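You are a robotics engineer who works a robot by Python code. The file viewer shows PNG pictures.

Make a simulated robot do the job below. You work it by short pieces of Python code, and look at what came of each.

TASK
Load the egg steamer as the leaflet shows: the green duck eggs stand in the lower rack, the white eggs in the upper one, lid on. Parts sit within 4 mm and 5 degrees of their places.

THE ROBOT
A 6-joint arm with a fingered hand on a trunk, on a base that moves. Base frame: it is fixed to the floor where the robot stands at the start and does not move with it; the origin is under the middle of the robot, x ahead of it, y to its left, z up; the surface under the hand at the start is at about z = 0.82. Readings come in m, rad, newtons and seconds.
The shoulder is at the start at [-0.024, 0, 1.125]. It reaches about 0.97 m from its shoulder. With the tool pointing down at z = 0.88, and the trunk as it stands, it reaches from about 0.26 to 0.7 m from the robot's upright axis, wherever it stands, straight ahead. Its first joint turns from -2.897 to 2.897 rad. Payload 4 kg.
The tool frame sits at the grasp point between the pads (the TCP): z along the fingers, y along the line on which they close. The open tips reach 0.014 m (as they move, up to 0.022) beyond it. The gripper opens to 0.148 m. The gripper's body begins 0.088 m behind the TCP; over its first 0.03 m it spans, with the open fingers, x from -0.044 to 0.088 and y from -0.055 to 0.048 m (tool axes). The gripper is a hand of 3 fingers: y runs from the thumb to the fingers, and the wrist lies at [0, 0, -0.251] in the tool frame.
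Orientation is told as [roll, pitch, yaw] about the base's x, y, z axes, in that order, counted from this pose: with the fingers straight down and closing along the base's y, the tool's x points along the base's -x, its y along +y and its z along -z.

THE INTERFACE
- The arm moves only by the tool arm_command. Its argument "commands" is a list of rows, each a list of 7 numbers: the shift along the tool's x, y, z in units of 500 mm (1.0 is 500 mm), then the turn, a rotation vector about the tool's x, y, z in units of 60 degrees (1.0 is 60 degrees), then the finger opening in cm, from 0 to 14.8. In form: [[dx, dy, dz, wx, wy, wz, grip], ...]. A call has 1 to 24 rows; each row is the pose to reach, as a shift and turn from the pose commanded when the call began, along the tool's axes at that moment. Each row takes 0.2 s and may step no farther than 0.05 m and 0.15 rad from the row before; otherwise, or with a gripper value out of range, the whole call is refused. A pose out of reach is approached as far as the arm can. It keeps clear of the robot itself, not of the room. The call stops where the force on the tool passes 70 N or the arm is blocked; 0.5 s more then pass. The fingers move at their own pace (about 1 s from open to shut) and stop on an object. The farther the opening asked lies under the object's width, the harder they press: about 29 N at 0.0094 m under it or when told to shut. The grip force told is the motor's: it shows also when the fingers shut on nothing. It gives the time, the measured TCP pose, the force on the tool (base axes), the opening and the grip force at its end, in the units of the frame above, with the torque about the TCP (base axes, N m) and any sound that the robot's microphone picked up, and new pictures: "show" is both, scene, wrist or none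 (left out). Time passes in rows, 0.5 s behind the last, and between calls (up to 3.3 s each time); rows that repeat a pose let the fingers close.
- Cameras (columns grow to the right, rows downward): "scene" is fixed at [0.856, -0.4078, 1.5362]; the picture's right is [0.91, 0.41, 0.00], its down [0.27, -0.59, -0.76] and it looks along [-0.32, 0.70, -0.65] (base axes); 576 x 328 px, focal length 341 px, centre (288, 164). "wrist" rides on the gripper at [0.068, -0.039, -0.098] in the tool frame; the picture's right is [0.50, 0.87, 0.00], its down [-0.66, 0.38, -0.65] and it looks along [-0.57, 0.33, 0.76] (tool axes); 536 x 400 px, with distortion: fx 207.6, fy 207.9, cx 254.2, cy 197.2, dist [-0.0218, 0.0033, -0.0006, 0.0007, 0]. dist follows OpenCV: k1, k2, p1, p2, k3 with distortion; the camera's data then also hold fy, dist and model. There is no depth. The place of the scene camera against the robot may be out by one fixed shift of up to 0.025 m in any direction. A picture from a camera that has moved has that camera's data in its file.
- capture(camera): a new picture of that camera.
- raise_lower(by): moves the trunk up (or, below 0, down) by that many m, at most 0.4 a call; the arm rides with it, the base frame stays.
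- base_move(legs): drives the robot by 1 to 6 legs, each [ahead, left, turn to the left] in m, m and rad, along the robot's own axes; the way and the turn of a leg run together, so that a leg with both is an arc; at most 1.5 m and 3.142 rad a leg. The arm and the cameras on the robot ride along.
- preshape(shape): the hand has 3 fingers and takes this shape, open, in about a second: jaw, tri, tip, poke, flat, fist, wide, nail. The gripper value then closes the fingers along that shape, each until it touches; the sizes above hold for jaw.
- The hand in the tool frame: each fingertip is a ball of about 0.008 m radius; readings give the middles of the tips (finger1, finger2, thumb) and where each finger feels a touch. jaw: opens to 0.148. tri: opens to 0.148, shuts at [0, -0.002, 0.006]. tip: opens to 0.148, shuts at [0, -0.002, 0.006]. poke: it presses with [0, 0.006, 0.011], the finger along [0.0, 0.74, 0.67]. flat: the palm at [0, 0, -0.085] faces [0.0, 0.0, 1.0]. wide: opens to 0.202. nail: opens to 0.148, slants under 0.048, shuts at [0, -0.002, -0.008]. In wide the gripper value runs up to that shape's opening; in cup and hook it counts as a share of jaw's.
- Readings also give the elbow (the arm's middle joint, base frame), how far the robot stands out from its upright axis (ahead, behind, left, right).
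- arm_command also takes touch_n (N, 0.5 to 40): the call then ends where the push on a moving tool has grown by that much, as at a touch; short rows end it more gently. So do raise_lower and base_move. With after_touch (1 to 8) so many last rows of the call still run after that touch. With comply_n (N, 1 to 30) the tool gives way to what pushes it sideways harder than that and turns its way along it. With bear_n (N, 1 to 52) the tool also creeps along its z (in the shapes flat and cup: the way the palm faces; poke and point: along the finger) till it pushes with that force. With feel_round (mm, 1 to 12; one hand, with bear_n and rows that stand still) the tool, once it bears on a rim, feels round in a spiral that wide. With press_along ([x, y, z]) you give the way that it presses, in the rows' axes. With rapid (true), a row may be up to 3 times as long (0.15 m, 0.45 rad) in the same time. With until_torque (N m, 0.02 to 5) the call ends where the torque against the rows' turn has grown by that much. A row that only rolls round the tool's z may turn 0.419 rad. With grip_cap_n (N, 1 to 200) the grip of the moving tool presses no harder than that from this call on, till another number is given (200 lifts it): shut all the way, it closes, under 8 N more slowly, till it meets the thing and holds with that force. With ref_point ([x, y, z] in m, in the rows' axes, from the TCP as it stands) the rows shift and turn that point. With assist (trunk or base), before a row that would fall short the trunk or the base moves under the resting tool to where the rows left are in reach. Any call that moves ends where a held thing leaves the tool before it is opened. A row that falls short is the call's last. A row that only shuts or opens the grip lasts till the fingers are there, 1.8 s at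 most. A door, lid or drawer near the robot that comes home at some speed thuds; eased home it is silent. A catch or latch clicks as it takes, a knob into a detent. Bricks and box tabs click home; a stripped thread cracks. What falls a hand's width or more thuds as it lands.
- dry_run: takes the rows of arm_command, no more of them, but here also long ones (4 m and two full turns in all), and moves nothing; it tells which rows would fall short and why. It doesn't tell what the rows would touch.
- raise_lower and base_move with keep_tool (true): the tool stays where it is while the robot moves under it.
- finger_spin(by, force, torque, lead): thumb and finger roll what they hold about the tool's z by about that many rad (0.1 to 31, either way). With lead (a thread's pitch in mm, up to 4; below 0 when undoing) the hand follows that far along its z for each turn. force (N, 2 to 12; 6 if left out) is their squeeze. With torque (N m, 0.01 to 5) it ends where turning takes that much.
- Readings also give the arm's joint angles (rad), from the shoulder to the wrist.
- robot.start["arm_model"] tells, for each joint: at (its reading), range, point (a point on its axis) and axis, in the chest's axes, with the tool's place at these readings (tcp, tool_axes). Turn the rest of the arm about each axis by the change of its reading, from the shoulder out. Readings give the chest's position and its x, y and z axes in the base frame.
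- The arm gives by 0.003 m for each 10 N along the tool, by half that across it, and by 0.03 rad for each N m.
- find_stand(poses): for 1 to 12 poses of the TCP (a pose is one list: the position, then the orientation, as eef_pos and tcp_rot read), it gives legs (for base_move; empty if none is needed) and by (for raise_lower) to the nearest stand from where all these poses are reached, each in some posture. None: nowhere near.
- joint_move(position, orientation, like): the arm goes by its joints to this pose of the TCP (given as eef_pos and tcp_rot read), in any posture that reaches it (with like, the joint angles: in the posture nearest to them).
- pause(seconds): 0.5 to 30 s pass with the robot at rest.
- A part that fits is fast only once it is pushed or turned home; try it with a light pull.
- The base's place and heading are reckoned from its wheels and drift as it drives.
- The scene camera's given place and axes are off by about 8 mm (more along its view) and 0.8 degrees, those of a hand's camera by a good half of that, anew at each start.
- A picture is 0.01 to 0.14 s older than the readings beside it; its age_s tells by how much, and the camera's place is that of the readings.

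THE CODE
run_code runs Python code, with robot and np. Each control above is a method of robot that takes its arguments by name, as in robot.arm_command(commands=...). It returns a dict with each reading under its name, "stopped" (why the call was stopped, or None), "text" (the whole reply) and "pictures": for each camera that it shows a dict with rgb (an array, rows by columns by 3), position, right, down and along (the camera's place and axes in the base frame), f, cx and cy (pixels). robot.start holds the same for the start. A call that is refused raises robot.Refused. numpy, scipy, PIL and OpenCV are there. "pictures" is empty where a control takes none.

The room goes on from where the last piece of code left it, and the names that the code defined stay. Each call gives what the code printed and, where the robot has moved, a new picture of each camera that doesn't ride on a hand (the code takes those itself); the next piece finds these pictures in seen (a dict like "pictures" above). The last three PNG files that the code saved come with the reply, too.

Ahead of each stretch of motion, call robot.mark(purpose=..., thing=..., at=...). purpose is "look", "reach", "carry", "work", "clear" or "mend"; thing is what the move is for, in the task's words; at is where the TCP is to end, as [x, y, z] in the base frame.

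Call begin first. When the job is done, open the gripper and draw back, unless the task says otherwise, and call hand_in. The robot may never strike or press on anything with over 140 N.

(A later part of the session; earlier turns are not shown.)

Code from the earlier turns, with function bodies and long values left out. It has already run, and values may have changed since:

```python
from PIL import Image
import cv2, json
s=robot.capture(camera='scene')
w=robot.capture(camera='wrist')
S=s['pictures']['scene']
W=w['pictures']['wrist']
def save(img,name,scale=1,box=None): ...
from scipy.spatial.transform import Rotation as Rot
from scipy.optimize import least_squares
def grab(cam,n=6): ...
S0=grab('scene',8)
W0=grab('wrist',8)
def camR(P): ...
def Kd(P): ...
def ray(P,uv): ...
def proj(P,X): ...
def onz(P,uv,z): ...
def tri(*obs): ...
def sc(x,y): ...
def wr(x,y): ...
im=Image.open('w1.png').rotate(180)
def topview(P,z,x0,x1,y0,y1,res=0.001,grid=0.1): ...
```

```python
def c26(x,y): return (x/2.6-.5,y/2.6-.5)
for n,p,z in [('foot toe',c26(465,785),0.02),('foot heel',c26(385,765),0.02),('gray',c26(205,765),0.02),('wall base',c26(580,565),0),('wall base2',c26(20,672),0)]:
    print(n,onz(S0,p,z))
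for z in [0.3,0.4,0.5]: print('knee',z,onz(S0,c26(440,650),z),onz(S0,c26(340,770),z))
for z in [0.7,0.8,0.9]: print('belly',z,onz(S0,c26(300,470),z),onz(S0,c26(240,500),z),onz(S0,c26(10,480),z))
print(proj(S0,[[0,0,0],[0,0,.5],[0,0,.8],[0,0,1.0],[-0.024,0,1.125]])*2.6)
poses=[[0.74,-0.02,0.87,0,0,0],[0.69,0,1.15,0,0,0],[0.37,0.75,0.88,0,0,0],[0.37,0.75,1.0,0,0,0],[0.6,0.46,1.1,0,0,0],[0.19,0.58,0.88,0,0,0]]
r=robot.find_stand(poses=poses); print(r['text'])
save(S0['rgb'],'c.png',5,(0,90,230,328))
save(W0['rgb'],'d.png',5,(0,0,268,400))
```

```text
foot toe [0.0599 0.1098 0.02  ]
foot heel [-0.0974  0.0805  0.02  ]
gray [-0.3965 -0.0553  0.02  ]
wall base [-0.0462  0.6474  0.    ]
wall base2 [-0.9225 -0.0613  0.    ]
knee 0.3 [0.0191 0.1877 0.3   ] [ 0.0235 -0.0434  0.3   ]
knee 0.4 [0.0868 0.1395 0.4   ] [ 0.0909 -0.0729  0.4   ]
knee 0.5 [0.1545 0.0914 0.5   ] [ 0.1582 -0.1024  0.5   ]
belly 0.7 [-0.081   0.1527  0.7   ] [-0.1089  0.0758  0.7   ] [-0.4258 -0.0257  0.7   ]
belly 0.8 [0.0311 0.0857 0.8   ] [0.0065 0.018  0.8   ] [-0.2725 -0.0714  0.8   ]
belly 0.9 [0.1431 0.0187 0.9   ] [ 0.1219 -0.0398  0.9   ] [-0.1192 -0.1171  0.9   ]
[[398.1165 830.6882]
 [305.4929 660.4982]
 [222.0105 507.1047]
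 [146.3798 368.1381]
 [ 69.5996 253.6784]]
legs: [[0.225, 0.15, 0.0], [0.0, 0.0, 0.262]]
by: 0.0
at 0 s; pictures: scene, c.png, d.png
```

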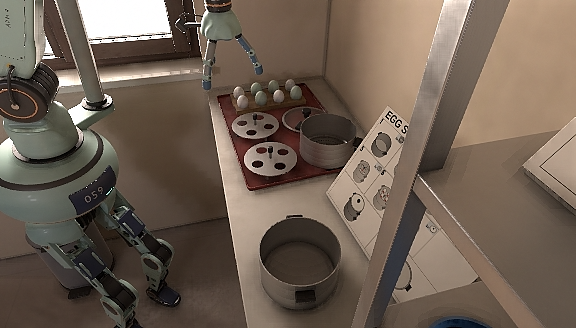

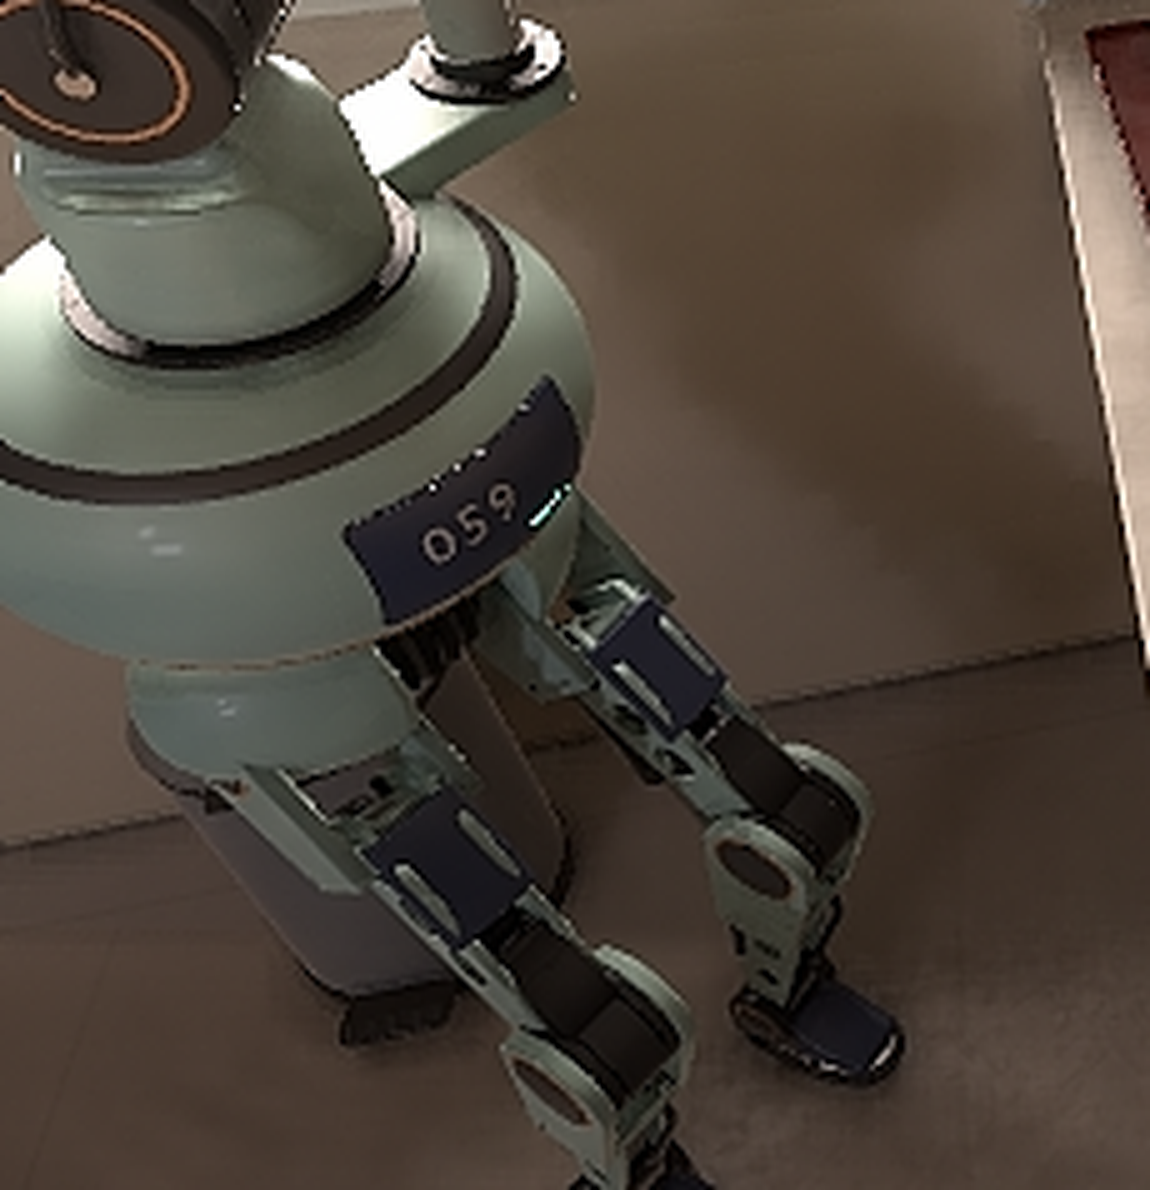

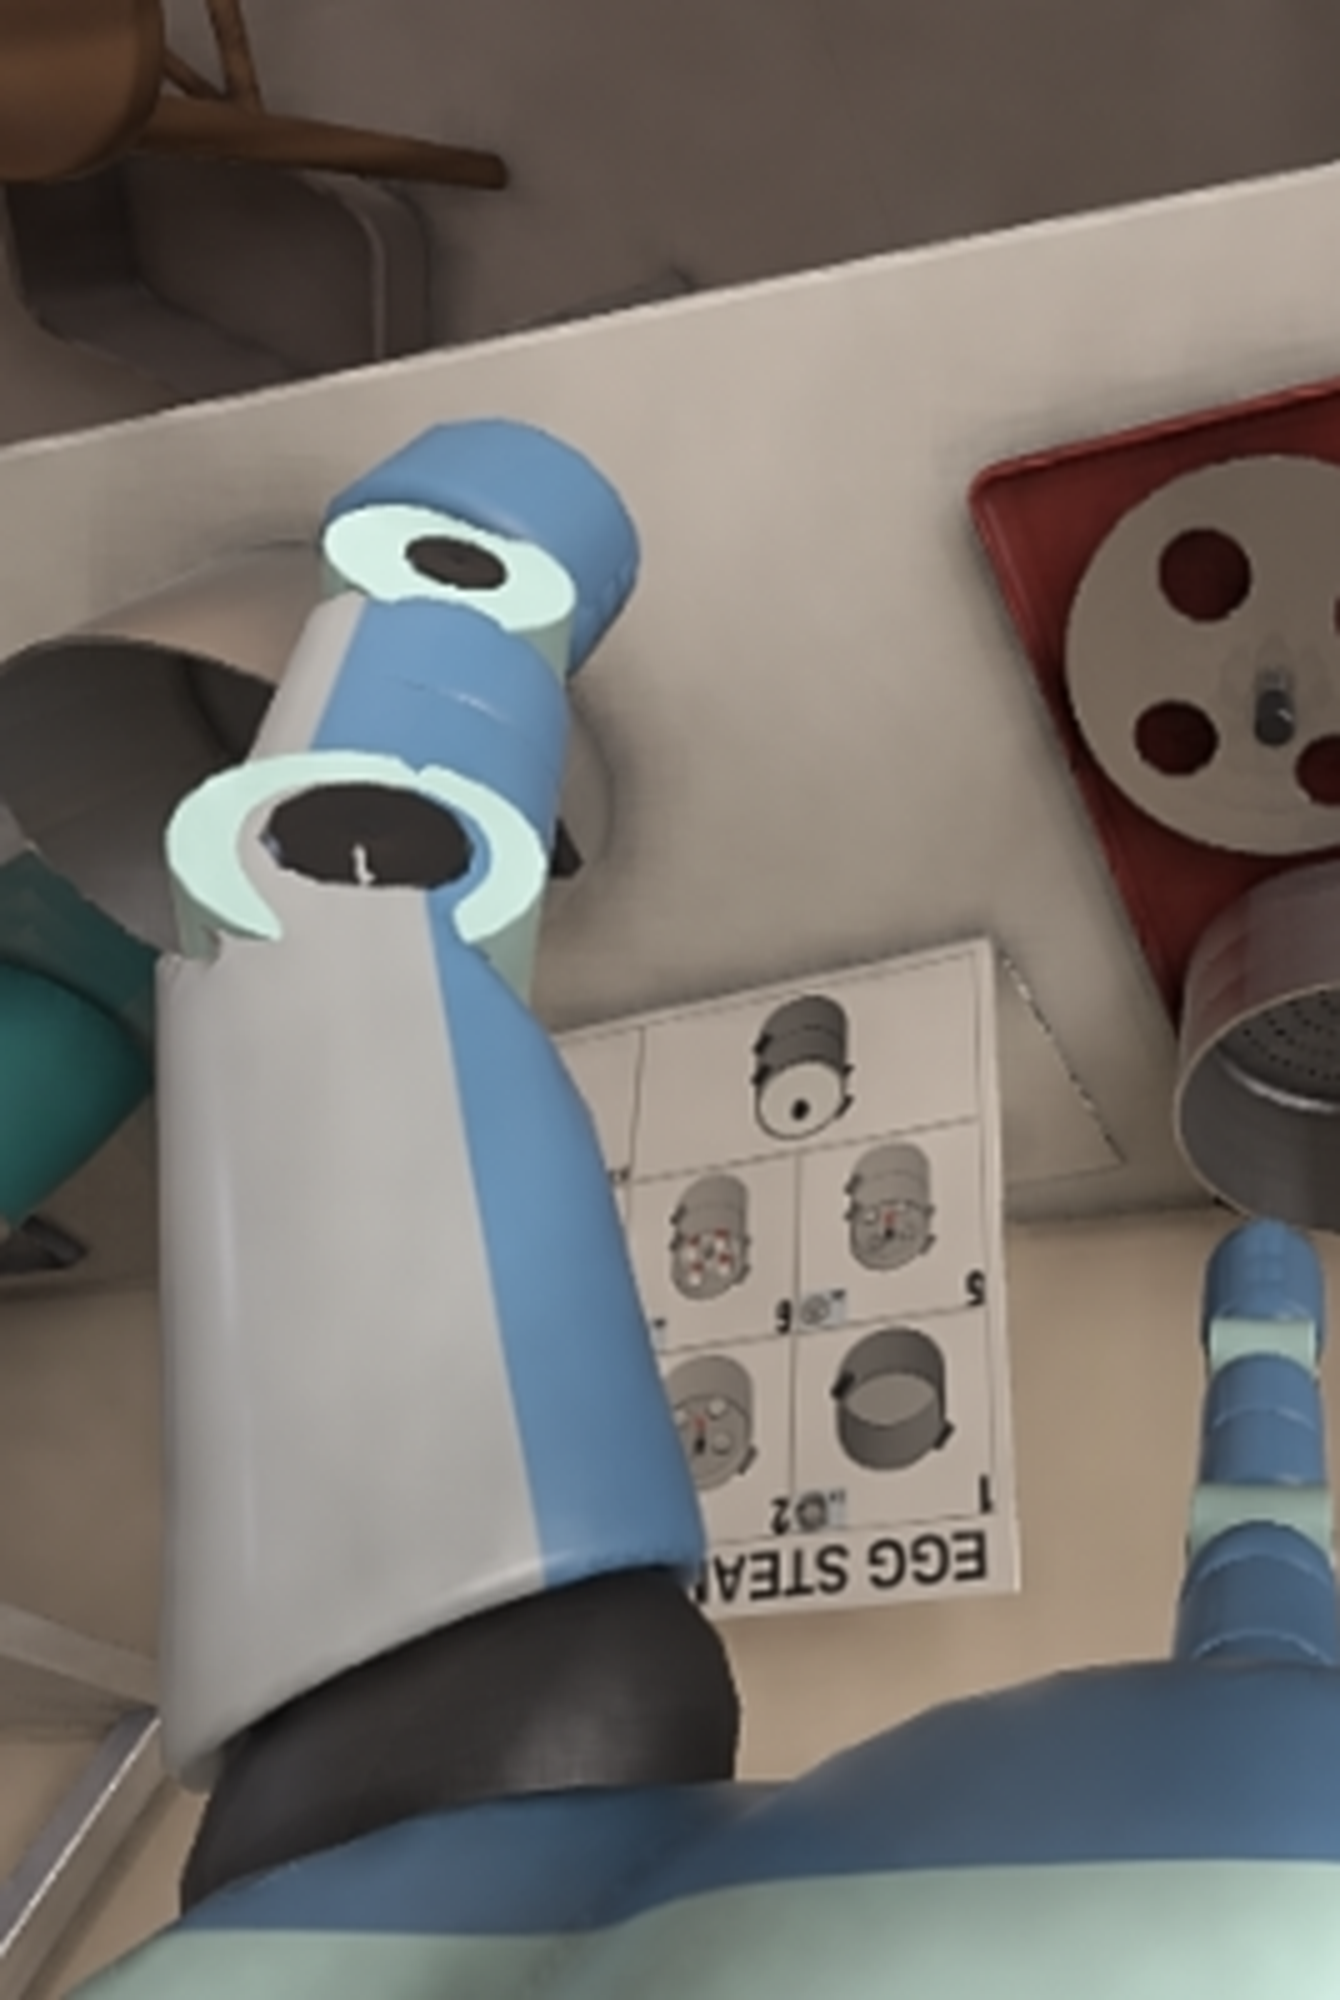

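```python
eggpx={'f1w':(213,208),'f2g':(303,190),'f3w':(393,180),'f4g':(480,163),'b1w':(193,165),'b2g':(280,145),'b3g':(367,133),'b4w':(450,125)}
nrm=np.array([0.794,0.608,0]); alo=np.array([-0.608,0.794,0])
egg0={}
for k,p in eggpx.items():
    X=onz(S0,sc(*p),0.889); egg0[k]=X; print(k,X,X@nrm,X@alo)
AM=robot.start['arm_model']
def fk(q):
    R=np.eye(3); t=np.zeros(3); pts=[]
    for i in range(7):
        a=np.array(AM['axis'][i]); p=np.array(AM['point'][i])
        pts.append(R@p+t)
        if np.linalg.norm(a)<0.5: continue
        Ri=Rot.from_rotvec(a/np.linalg.norm(a)*(q[i]-AM['at'][i])).as_matrix()
        t=R@(p-Ri@p)+t; R=R@Ri
    return R@np.array(AM['tcp'])+t, R@np.array(AM['tool_axes']).T, pts
R0=np.diag([-1.,1,-1])
def Rtool(rpy): return Rot.from_euler('xyz',rpy).as_matrix()@R0
def ik(pos,R,cp,cR,q0):
    idx=[0,1,3,4,5,6]
    def f(x):
        q=np.zeros(7);q[idx]=x; p,Rq,_=fk(q)
        return np.r_[cR@p+cp-pos,0.2*Rot.from_matrix(R.T@cR@Rq).as_rotvec()]
    lo=np.array(AM['range'])[idx,0];hi=np.array(AM['range'])[idx,1]
    r=least_squares(f,np.clip(np.array(q0)[idx],lo+1e-3,hi-1e-3),bounds=(lo,hi)); q=np.zeros(7);q[idx]=r.x
    return q,np.linalg.norm(r.fun)
cp0=np.array(robot.start['chest position']); cR0=np.array(robot.start['chest axes']).T
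print(ik(np.array(robot.start['eef_pos']),Rtool(robot.start['tcp_rot']),cp0,cR0,AM['at']))
for (u,v,h) in [(0.18,0.03,0.65),(0.19,0.05,0.65),(0.19,0.05,0.5)]:
    b=u*nrm+v*alo; Rz=Rot.from_euler('z',h).as_matrix(); print('stand',b,h)
    for n,p in [('pot far',[0.74,-0.03,0.87]),('pot far hi',[0.74,-0.03,1.14]),('pot hi',[0.69,0,1.2]),('b4',[*egg0['b4w'][:2],0.87]),('b4 hi',[*egg0['b4w'][:2],1.0]),('basket',[0.6,0.46,1.1]),('rackA',[0.46,0.32,0.9]),('rackA hi',[0.46,0.32,1.15]),('rackB',[0.334,0.449,0.9])]:
        q,e=ik(np.array(p),Rtool([0,0,0]),b+Rz@cp0,Rz@cR0,[0,0.5,0,1.3,0,1.2,0]); print('  ',n,q.round(2),round(e,4))
```

```text
f1w [0.232  0.5501 0.889 ] 0.518716660939892 0.29573186323943706
f2g [0.2808 0.6021 0.889 ] 0.589003395970414 0.30735431015923875
f3w [0.3366 0.6444 0.889 ] 0.6590378404509747 0.3070338512808787
f4g [0.3868 0.6968 0.889 ] 0.7307949758053774 0.31810850839687654
b1w [0.1842 0.6013 0.889 ] 0.5118414183138305 0.3654797035860992
b2g [0.2303 0.6582 0.889 ] 0.5830360298366218 0.3825763033606213
b3g [0.2843 0.7049 0.889 ] 0.6543065243749524 0.3868372784457505
b4w [0.3394 0.745  0.889 ] 0.7224594132708844 0.38516577997843404
(array([-0.6316,  0.1747,  0.    ,  1.625 , -0.0826,  1.2343, -0.9162]), np.float64(5.163220921656263e-12))
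stand [0.1247 0.1333 0.    ] 0.65
   pot far [ 0.88  0.96  0.    1.11  0.12  0.99 -1.87] 0.0
   pot far hi [ 0.93  0.78  0.    0.68  0.11  1.61 -1.84] 0.0
   pot hi [ 0.91  0.55  0.    0.91  0.1   1.6  -1.82] 0.0
   b4 [-0.57  0.99  0.    0.99 -0.08  1.05 -0.32] 0.0
   b4 hi [-0.58  0.84  0.    0.9  -0.08  1.29 -0.32] 0.0
   basket [ 0.05  0.52  0.    1.17  0.01  1.32 -0.97] 0.0
   rackA [ 0.14  0.36  0.    2.15  0.04  0.49 -1.09] 0.0
   rackA hi [ 0.15 -0.03  0.    1.86  0.02  1.19 -1.08] 0.0
   rackB [-0.32  0.36  0.    2.17 -0.09  0.49 -0.52] 0.0
stand [0.1205 0.1552 0.    ] 0.65
   pot far [ 0.91  1.    0.    1.05  0.12  1.02 -1.89] 0.0
   pot far hi [ 0.96  0.84  0.    0.56  0.11  1.66 -1.86] 0.0
   pot hi [ 0.95  0.59  0.    0.85  0.11  1.63 -1.86] 0.0
   b4 [-0.55  0.93  0.    1.12 -0.08  0.98 -0.33] 0.0
   b4 hi [-0.56  0.77  0.    1.04 -0.08  1.22 -0.34] 0.0
   basket [ 0.09  0.49  0.    1.22  0.01  1.3  -1.01] 0.0
   rackA [ 0.19  0.35  0.    2.17  0.05  0.48 -1.16] 0.0
   rackA hi [ 0.21 -0.05  0.    1.88  0.03  1.19 -1.14] 0.0
   rackB [-0.28  0.33  0.    2.22 -0.08  0.46 -0.57] 0.0
stand [0.1205 0.1552 0.    ] 0.5
   pot far [ 0.77  0.99  0.    1.03  0.11  1.03 -1.89] 0.0
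   pot far hi [ 0.81  0.85  0.    0.52  0.1   1.68 -1.86] 0.0
   pot hi [ 0.79  0.59  0.    0.82  0.09  1.63 -1.85] 0.0
   b4 [-0.69  0.93  0.    1.14 -0.1   0.97 -0.32] 0.0
   b4 hi [-0.71  0.77  0.    1.06 -0.09  1.21 -0.33] 0.0
   basket [-0.07  0.49  0.    1.22 -0.01  1.3  -1.  ] 0.0
   rackA [ 0.05  0.35  0.    2.17  0.01  0.48 -1.13] 0.0
   rackA hi [ 0.05 -0.05  0.    1.88  0.01  1.18 -1.12] 0.0
   rackB [-0.42  0.34  0.    2.23 -0.12  0.46 -0.54] 0.0
at 0 s; pictures: none, as the robot has not moved
```

```python
robot.mark(purpose='reach',thing='lower rack',at=[0.376,0.265,1.145])
r=robot.base_move(legs=[[0.160,0.0845,0.652]],keep_tool=True)
print(r['text']); last=r
S1=grab('scene',6); W1=grab('wrist',6)
save(W1['rgb'],'w1.png',2.5)
```

```text
t: 5.9
eef_pos: [0.3778, 0.2596, 1.1455]
tcp_rot: [0.001, -0.003, -0.012]
force: [-0.2, 1.2, 0.2]
torque: [0.02, -0.02, 0.03]
opening: 0.1478
gripper_force: 0.0
shape: jaw
fingertips: [[0.0708, 0.0411, 0.0063], [-0.0704, 0.0407, 0.0068], [-0.0007, -0.0816, 0.0061]]
joint angles: [0.168, -0.286, 0.0, 2.143, 0.024, 1.148, -1.1]
elbow: [0.0808, 0.1119, 1.5005]
trunk travel left (down, up): [-0.275, 0.042]
robot x, y, heading: [0.1234, 0.1288, 0.636]
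stands out: [0.376, 0.278, 0.343, 0.26]
chest position: [0.0781, 0.0947, 1.1286]
chest axes: [[0.7973, 0.5889, -0.1324], [-0.5941, 0.8044, -0.0001], [0.1064, 0.0787, 0.9912]]
at 6 s; pictures: scene, w1.png
```

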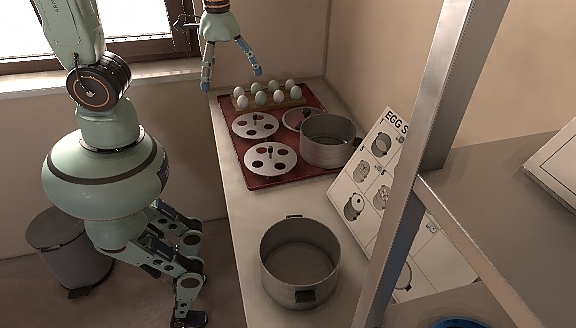

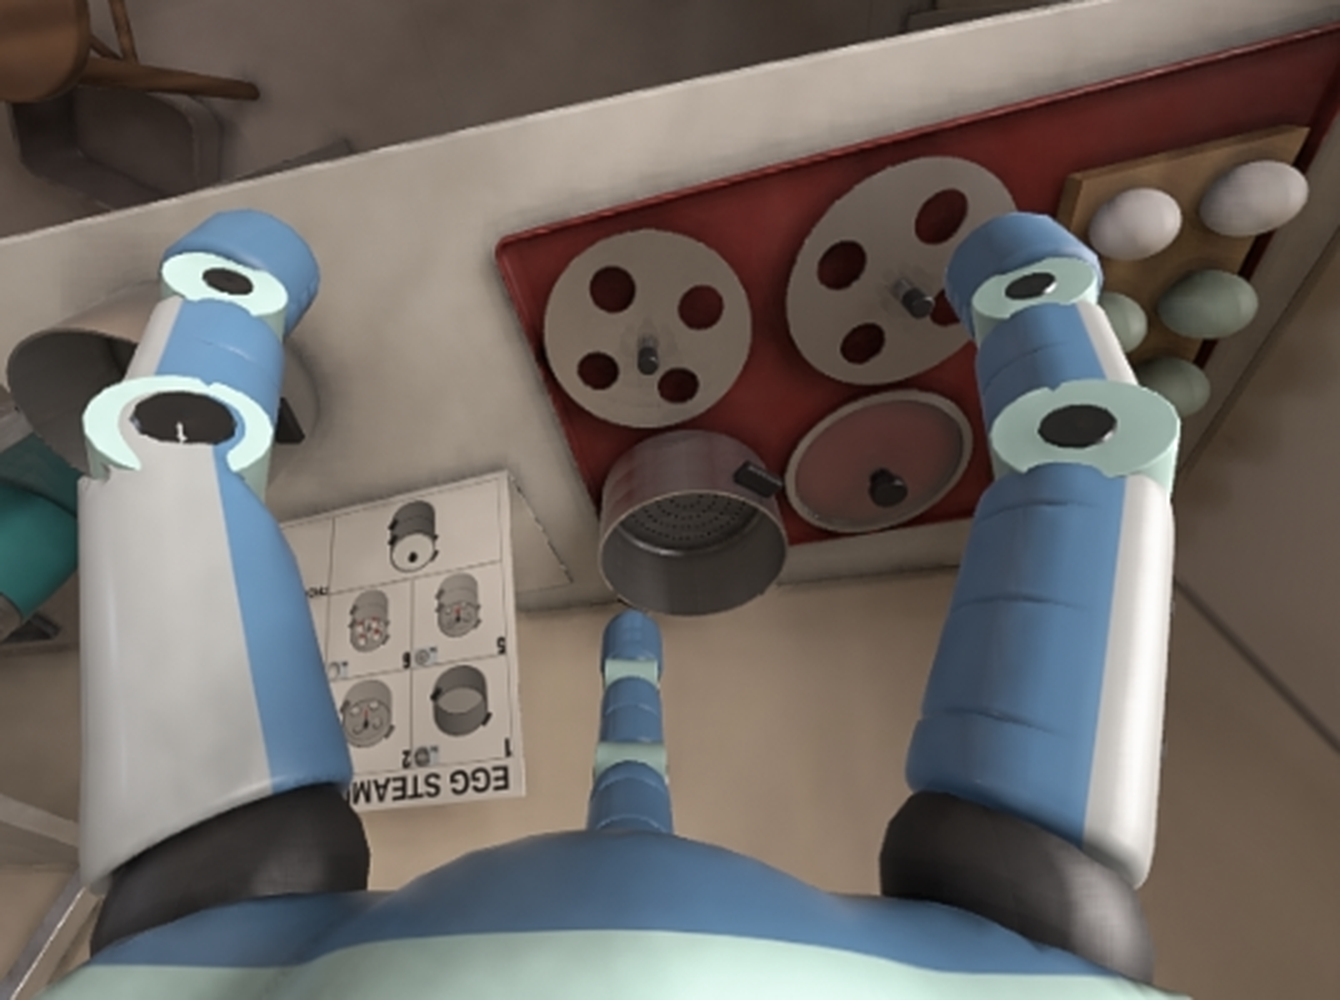

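```python
def state(r): return np.array(r['eef_pos'],float),Rtool(r['tcp_rot'])
p,R=state(last)
camT=R.T@(np.array(W1['position'])-p); camRt=R.T@camR(W1)
p0,R0s=state(robot.start)
print(camT,R0s.T@(np.array(W0['position'])-p0)); print(camRt); print(R0s.T@camR(W0))
def camAt(pos,R):
    P=dict(W1); P['position']=np.array(pos)+R@camT; M=R@camRt; P['right'],P['down'],P['along']=M.T; return P
TL=np.array([0.7715,0.3734,1.08]);BL=np.array([0.661,0.266,0.825]);wd=np.array([0.67,-0.74,0])*0.37
ims=[]
for pos,yaw in [((0.46,0.32,1.06),-0.45),((0.46,0.32,1.06),-0.65),((0.46,0.32,1.0),-0.45),((0.46,0.32,1.0),-0.9),((0.46,0.32,1.06),-1.3),((0.46,0.32,1.0),-1.3)]:
    P=camAt(pos,Rtool([0,0,yaw])); im=np.asarray(W1['rgb']).astype(np.uint8).copy()
    for a in np.linspace(0,1,5):
        cv2.polylines(im,[proj(P,[TL+a*wd,BL+a*wd]).astype(np.int32)],False,(255,255,0))
    for a in [0,.1,.4,.7,1]:
        q=TL+(BL-TL)*a; cv2.polylines(im,[proj(P,[q,q+wd]).astype(np.int32)],False,(255,255,0))
    ims.append(im)
save(np.vstack([np.hstack(ims[:3]),np.hstack(ims[3:])]),'a.png')
save(topview(W1,0.85,0.2,0.6,0.2,0.6,res=0.0004,grid=0.05),'b.png')
save(topview(S1,0.85,0.2,0.6,0.2,0.6,res=0.0004,grid=0.05),'c.png')
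```

```text
[ 0.069  -0.0412 -0.0966] [ 0.0684 -0.0399 -0.0969]
[[ 0.5007 -0.6553 -0.5656]
 [ 0.8657  0.3779  0.3284]
 [-0.0013 -0.6541  0.7565]]
[[ 0.4997 -0.6559 -0.5657]
 [ 0.8662  0.3785  0.3263]
 [ 0.0001 -0.6532  0.7573]]
at 6 s; pictures: a.png, b.png, c.png
```

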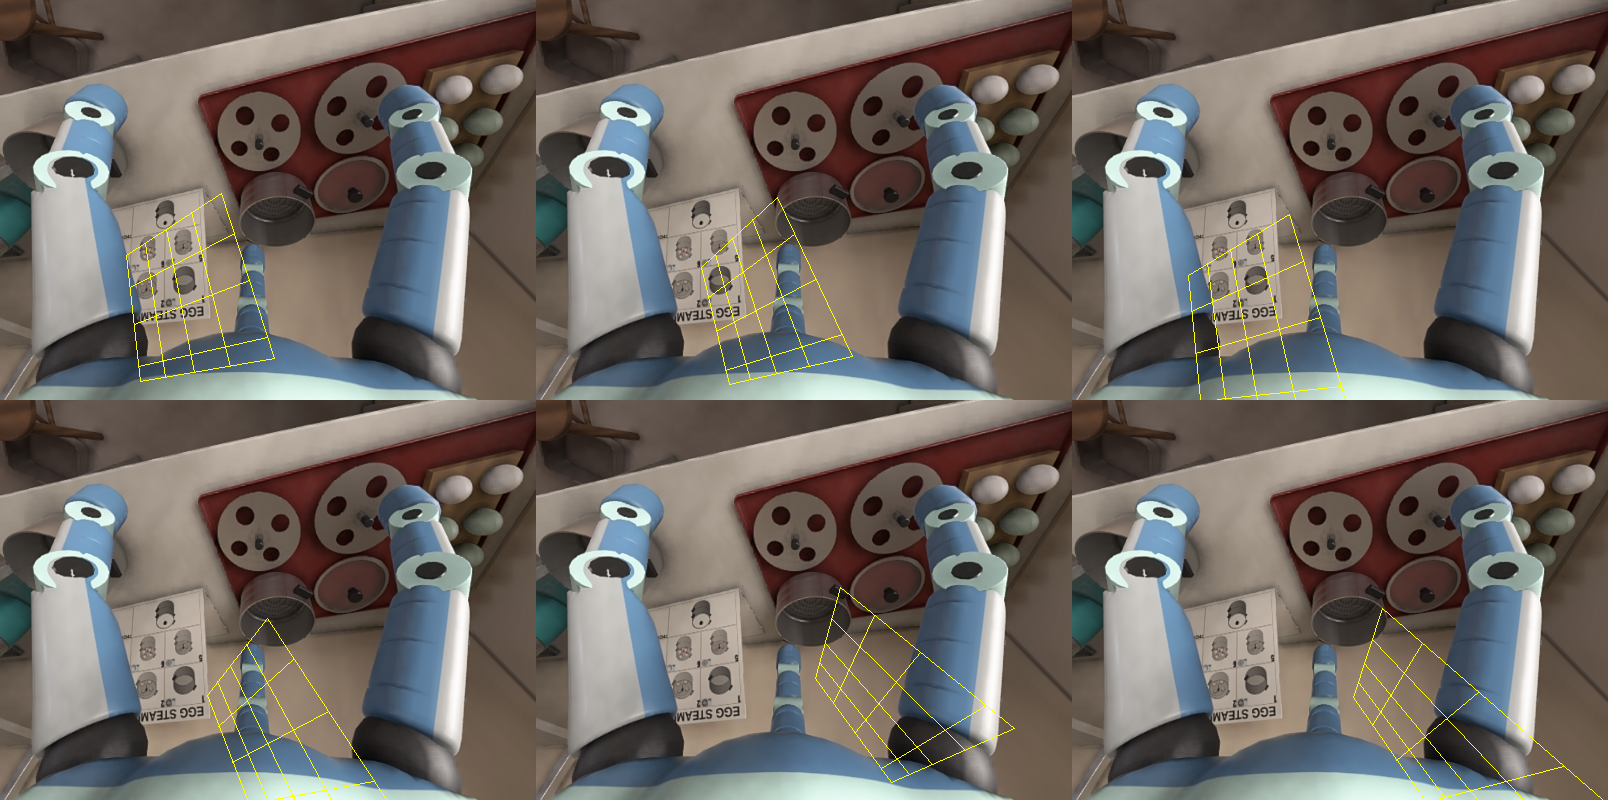

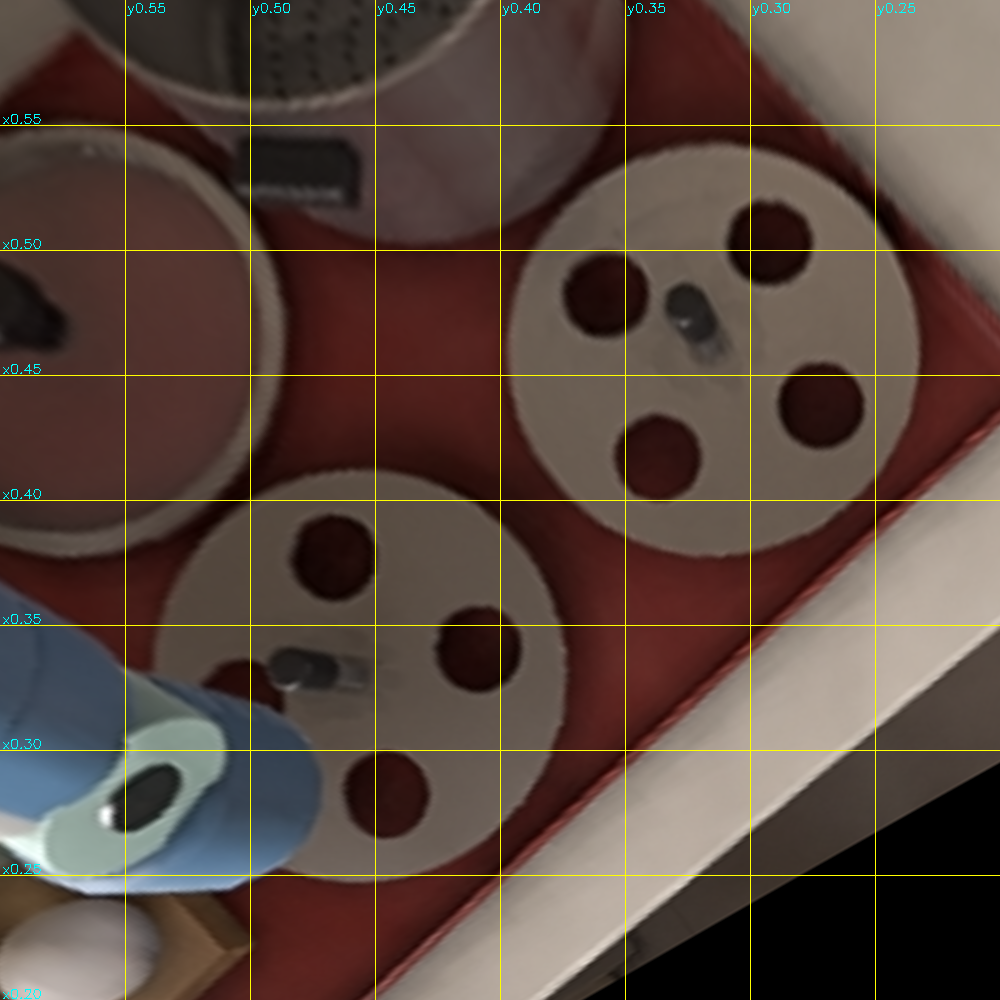

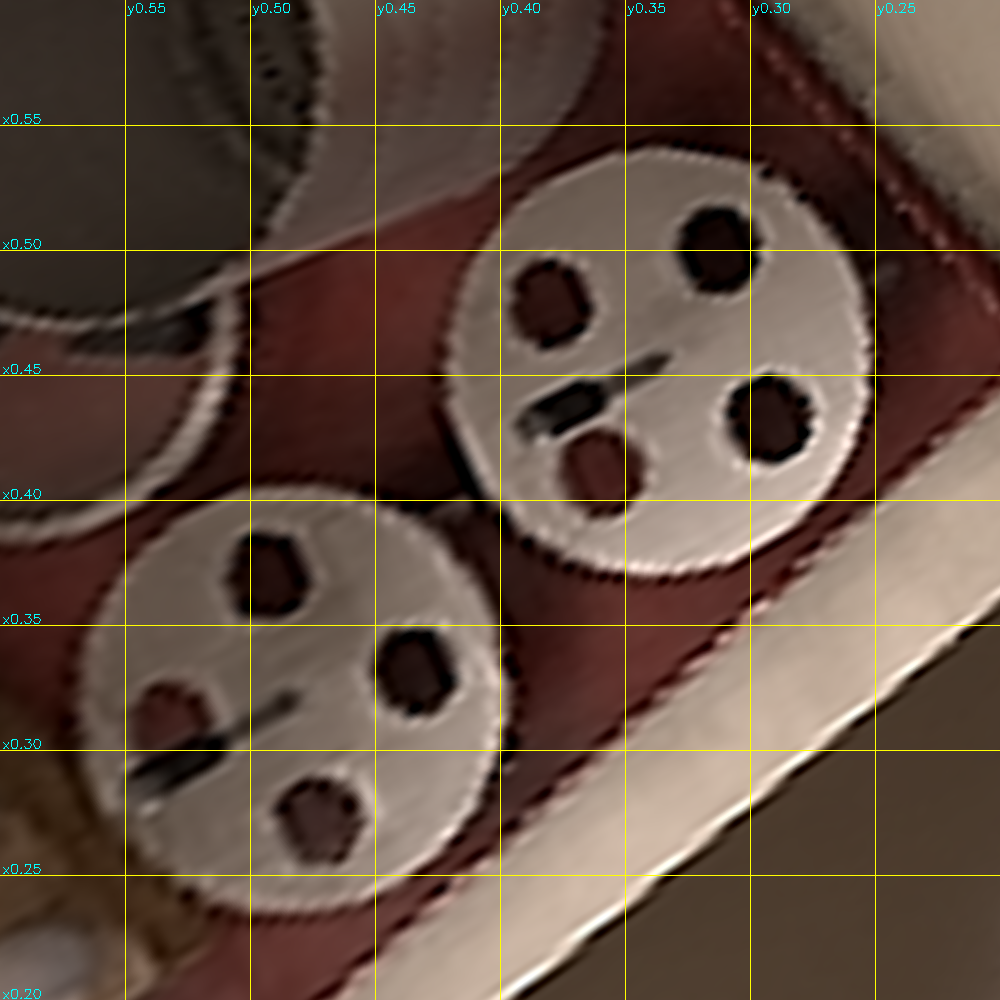

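```python
from scipy.spatial.transform import Slerp
from scipy.interpolate import CubicSpline
LOG=[]
def cur(): return state(last)
def rows_for(ps,Rs,gs,p0=None,R0_=None):
    if p0 is None: p0,R0_=cur()
    return [[*(R0_.T@(p-p0)/0.5),*(Rot.from_matrix(R0_.T@Rr).as_rotvec()/np.radians(60)),float(np.clip(g*100,0,14.8 if last['shape']!='wide' else 20.2))] for p,Rr,g in zip(ps,Rs,gs)]
GRIP=0.148
def plan(wps,step=0.04,rstep=0.12,blend=0.04,ease=True,nmin=1):
    """wps: list of (pos,R,grip). polyline with rounded corners, eased timing"""
    p0,Rc=cur(); P=[p0]+[np.array(w[0],float) for w in wps]; Rs=[Rc]+[w[1] for w in wps]; G=[GRIP]+[w[2] for w in wps]
    L=[max(np.linalg.norm(P[i+1]-P[i])/step,Rot.from_matrix(Rs[i].T@Rs[i+1]).magnitude()/rstep,1e-3) for i in range(len(wps))]
    T=np.r_[0,np.cumsum(L)]; tt=np.linspace(0,T[-1],600)
    Pp=np.stack([np.interp(tt,T,np.array(P)[:,k]) for k in range(3)],1)
    for i in range(1,len(wps)):
        da=np.linalg.norm(P[i]-P[i-1]); db=np.linalg.norm(P[i+1]-P[i])
        if min(da,db)<1e-4 or blend<=0: continue
        fa=min(blend/da,0.5); fb=min(blend/db,0.5); ta=T[i]-fa*L[i-1]; tb=T[i]+fb*L[i]
        A=P[i]+(P[i-1]-P[i])*fa; B=P[i]+(P[i+1]-P[i])*fb
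        m=(tt>=ta)&(tt<=tb); s=((tt[m]-ta)/(tb-ta))[:,None]
        Pp[m]=(1-s)**2*A+2*s*(1-s)*P[i]+s*s*B
    sl=Slerp(T,Rot.from_matrix(np.array(Rs)))
    n=max(int(np.ceil(T[-1]))+(1 if ease else 0),nmin)
    w=np.ones(n)
    if ease and n>=3: w[0]=0.55; w[-1]=0.45
    s=np.cumsum(w)/w.sum()*T[-1]; s[-1]=T[-1]
    ps=np.stack([np.interp(s,tt,Pp[:,k]) for k in range(3)],1)
    return ps,sl(np.clip(s,0,T[-1])).as_matrix(),np.interp(s,T,G)
def brief(r):
    print('t',r['t'],'pos',r['eef_pos'],'rot',r['tcp_rot'],'F',r['force'],'T',r['torque'],'open',r['opening'],'gf',r['gripper_force'],'stopped',r['stopped'])
    known=('t:','eef_pos','tcp_rot','force:','torque','opening','gripper_force','shape','fingertips','joint angles','elbow','trunk','robot x','stands','chest')
    for l in r['text'].split('\n'):
        if not l.startswith(known): print('   ',l)
def go(wps,hold=0,step=0.04,rstep=0.12,blend=0.04,ease=True,nmin=1,dry=False,**kw):
    global last,GRIP
    ps,Rs,gs=plan(wps,step,rstep,blend,ease,nmin)
    rows=rows_for(ps,Rs,gs); rows+= [rows[-1]]*hold
    if dry: print(len(rows),robot.dry_run(commands=rows[:24])['text']); return
    assert len(rows)<=24,len(rows)
    last=robot.arm_command(commands=rows,**kw); GRIP=wps[-1][2]; LOG.append(last); brief(last); return last
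def Ryaw(y): return Rtool([0,0,y])
Rv=Rot.from_euler('z',0.1).as_matrix()@Rot.from_euler('y',-0.15).as_matrix()@Rot.from_euler('z',-0.1).as_matrix()@Ryaw(-0.40)
P=camAt((0.46,0.305,1.11),Rv); print(proj(P,[TL,BL,BL+wd,TL+wd]))
robot.mark(purpose='reach',thing='lower rack',at=[0.46,0.305,1.11])
go([((0.46,0.305,1.11),Rv,0.148)])
VIEWS=[]
def look(n=6):
    Wn=grab('wrist',n); Sn=grab('scene',n); VIEWS.append((Wn,Sn,last)); return Wn,Sn
VIEWS.append((W1,S1,r))
W2,S2=look(8)
save(W2['rgb'],'w1.png',2.5)
save(W2['rgb'][::-1,::-1],'w2.png',8,(536-260,400-345,536-110,400-160))
```

```text
[[270.4376 294.2337]
 [226.2201 155.3527]
 [133.3307 212.0718]
 [152.5335 316.4796]]
t 7.4 pos [0.4582, 0.3033, 1.11] rot [0.075, -0.126, -0.407] F [-0.9, 0.0, 0.5] T [0.0, 0.03, -0.01] open 0.1478 gf 0.2 stopped None
    joints allow a turn about the tool's z of: [3.491, -2.269]
at 7 s; pictures: scene, w1.png, w2.png
```

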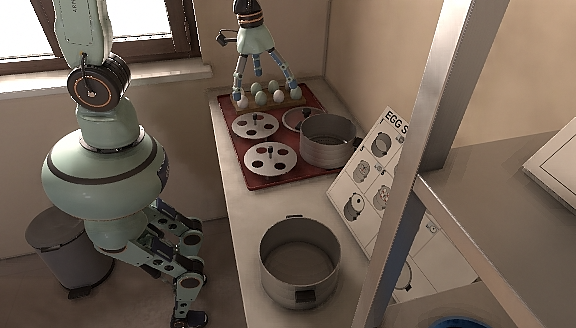

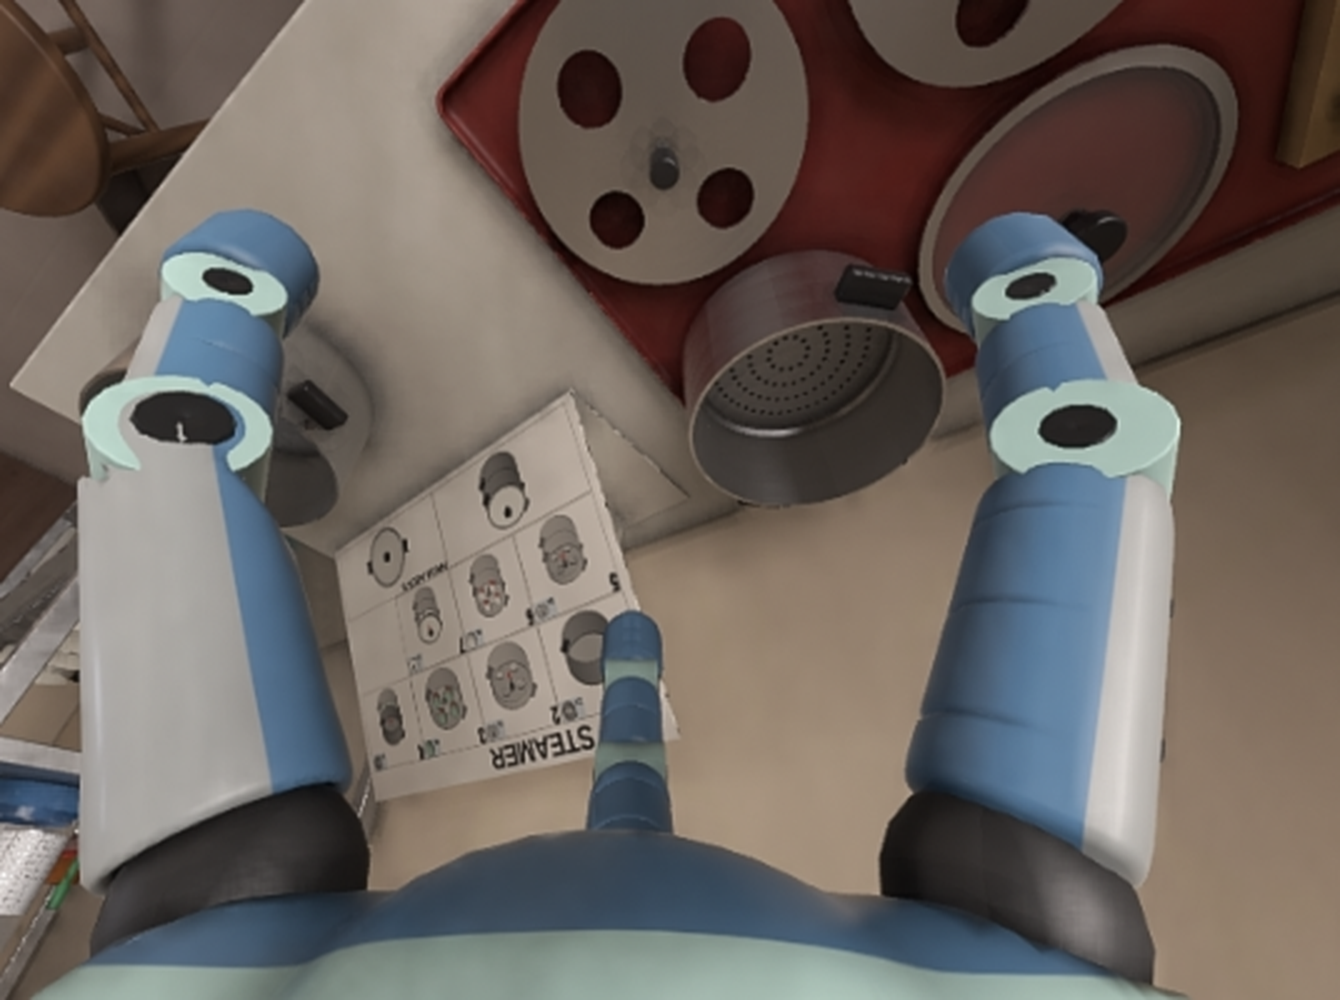

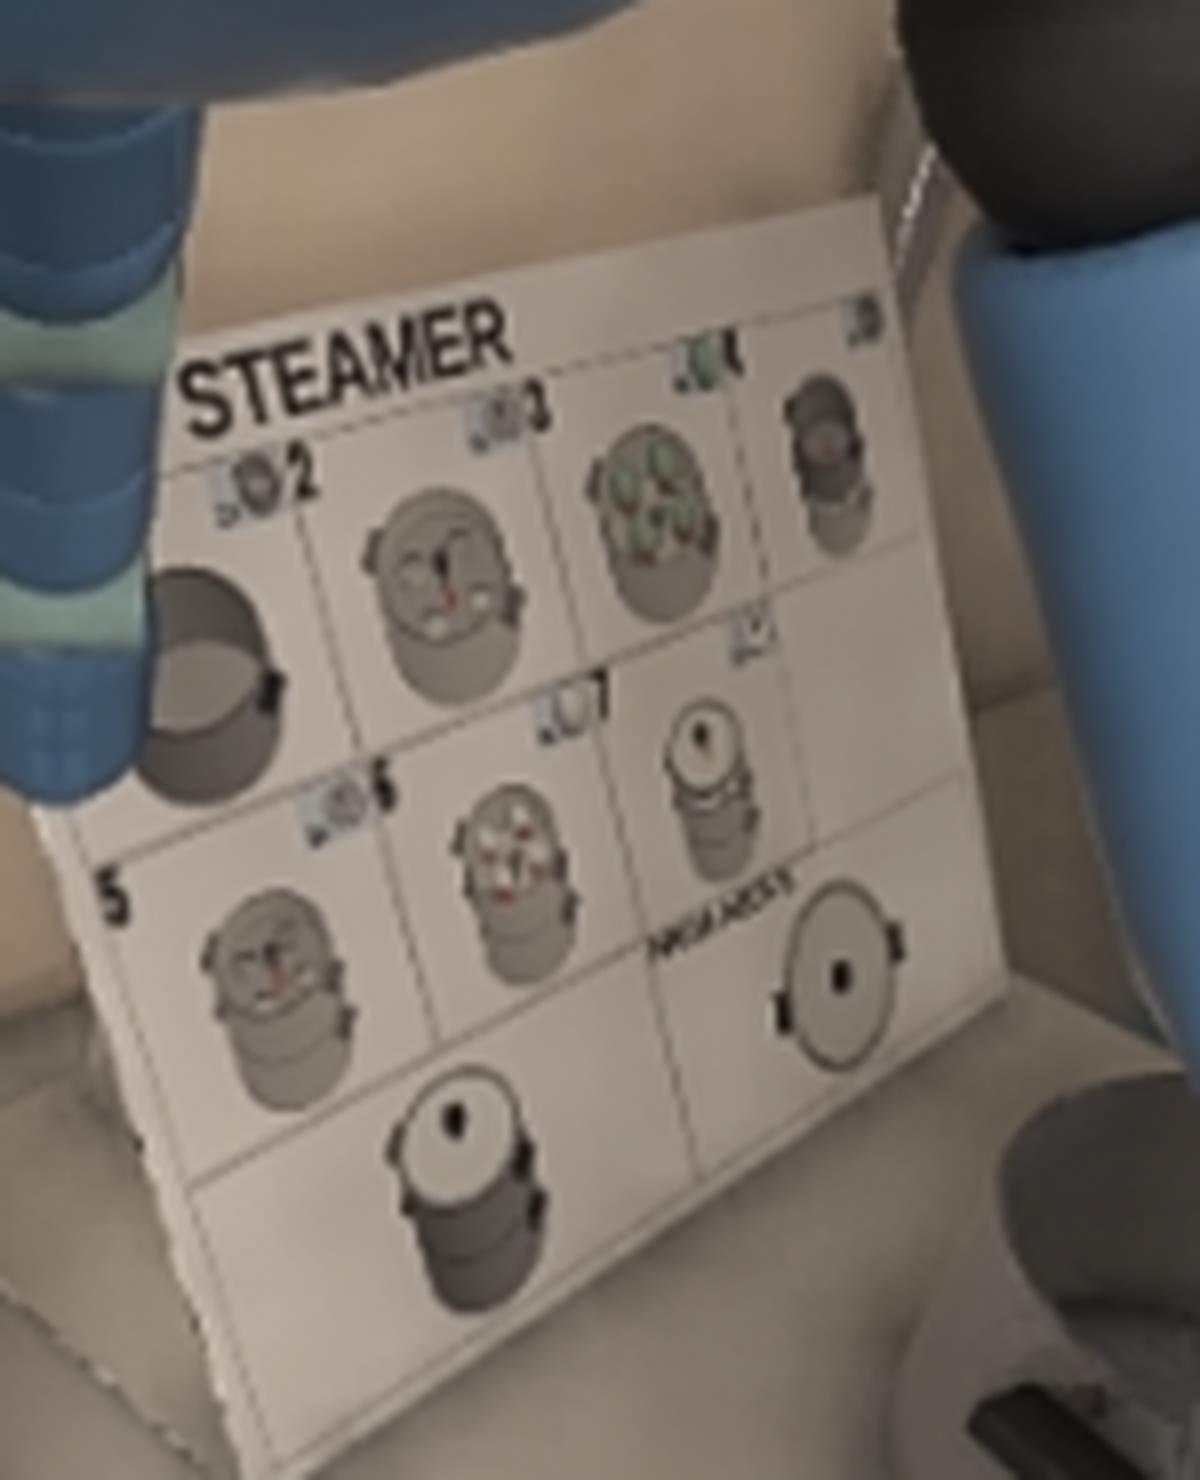

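```python
from scipy.ndimage import map_coordinates, gaussian_filter
# leaflet rectification (hole direction against the handles)
def wz(x,y): return (259-(x/8-.5),344-(y/8-.5))
K,d=Kd(W2)
src=np.array([wz(188,1192),wz(965,772),wz(890,293),wz(295,443)]) 
src=np.array([wz(295,443),wz(890,293),wz(965,772),wz(436,1052)],np.float32)
und=cv2.undistortPoints(src.reshape(-1,1,2),K,d,P=K).reshape(-1,2)
H=cv2.getPerspectiveTransform(np.float32([[400,100],[1600,100],[1600,900],[400,900]]),und)
Y,X=np.mgrid[0:1300,0:1650]; q=np.stack([X,Y,np.ones_like(X)],-1)@H.T; x=(q[...,0]/q[...,2]-K[0,2])/K[0,0]; y=(q[...,1]/q[...,2]-K[1,2])/K[1,1]; r2=x*x+y*y; g=1+d[0]*r2+d[1]*r2*r2
im=cv2.remap(W2['rgb'].astype(np.float32),(x*g*K[0,0]+K[0,2]).astype(np.float32),(y*g*K[1,1]+K[1,2]).astype(np.float32),cv2.INTER_LANCZOS4)
save(np.clip((im-50)*1.9,0,255),'a.png')
save(topview(W2,0.85,0.25,0.75,0.2,0.7,res=0.0005,grid=0.05),'b.png')
save(np.hstack([topview(S2,0.93,0.45,0.85,-0.2,0.7,res=0.001,grid=0.05)]),'c.png',1.6)
```

```text
at 7 s; pictures: a.png, b.png, c.png
```

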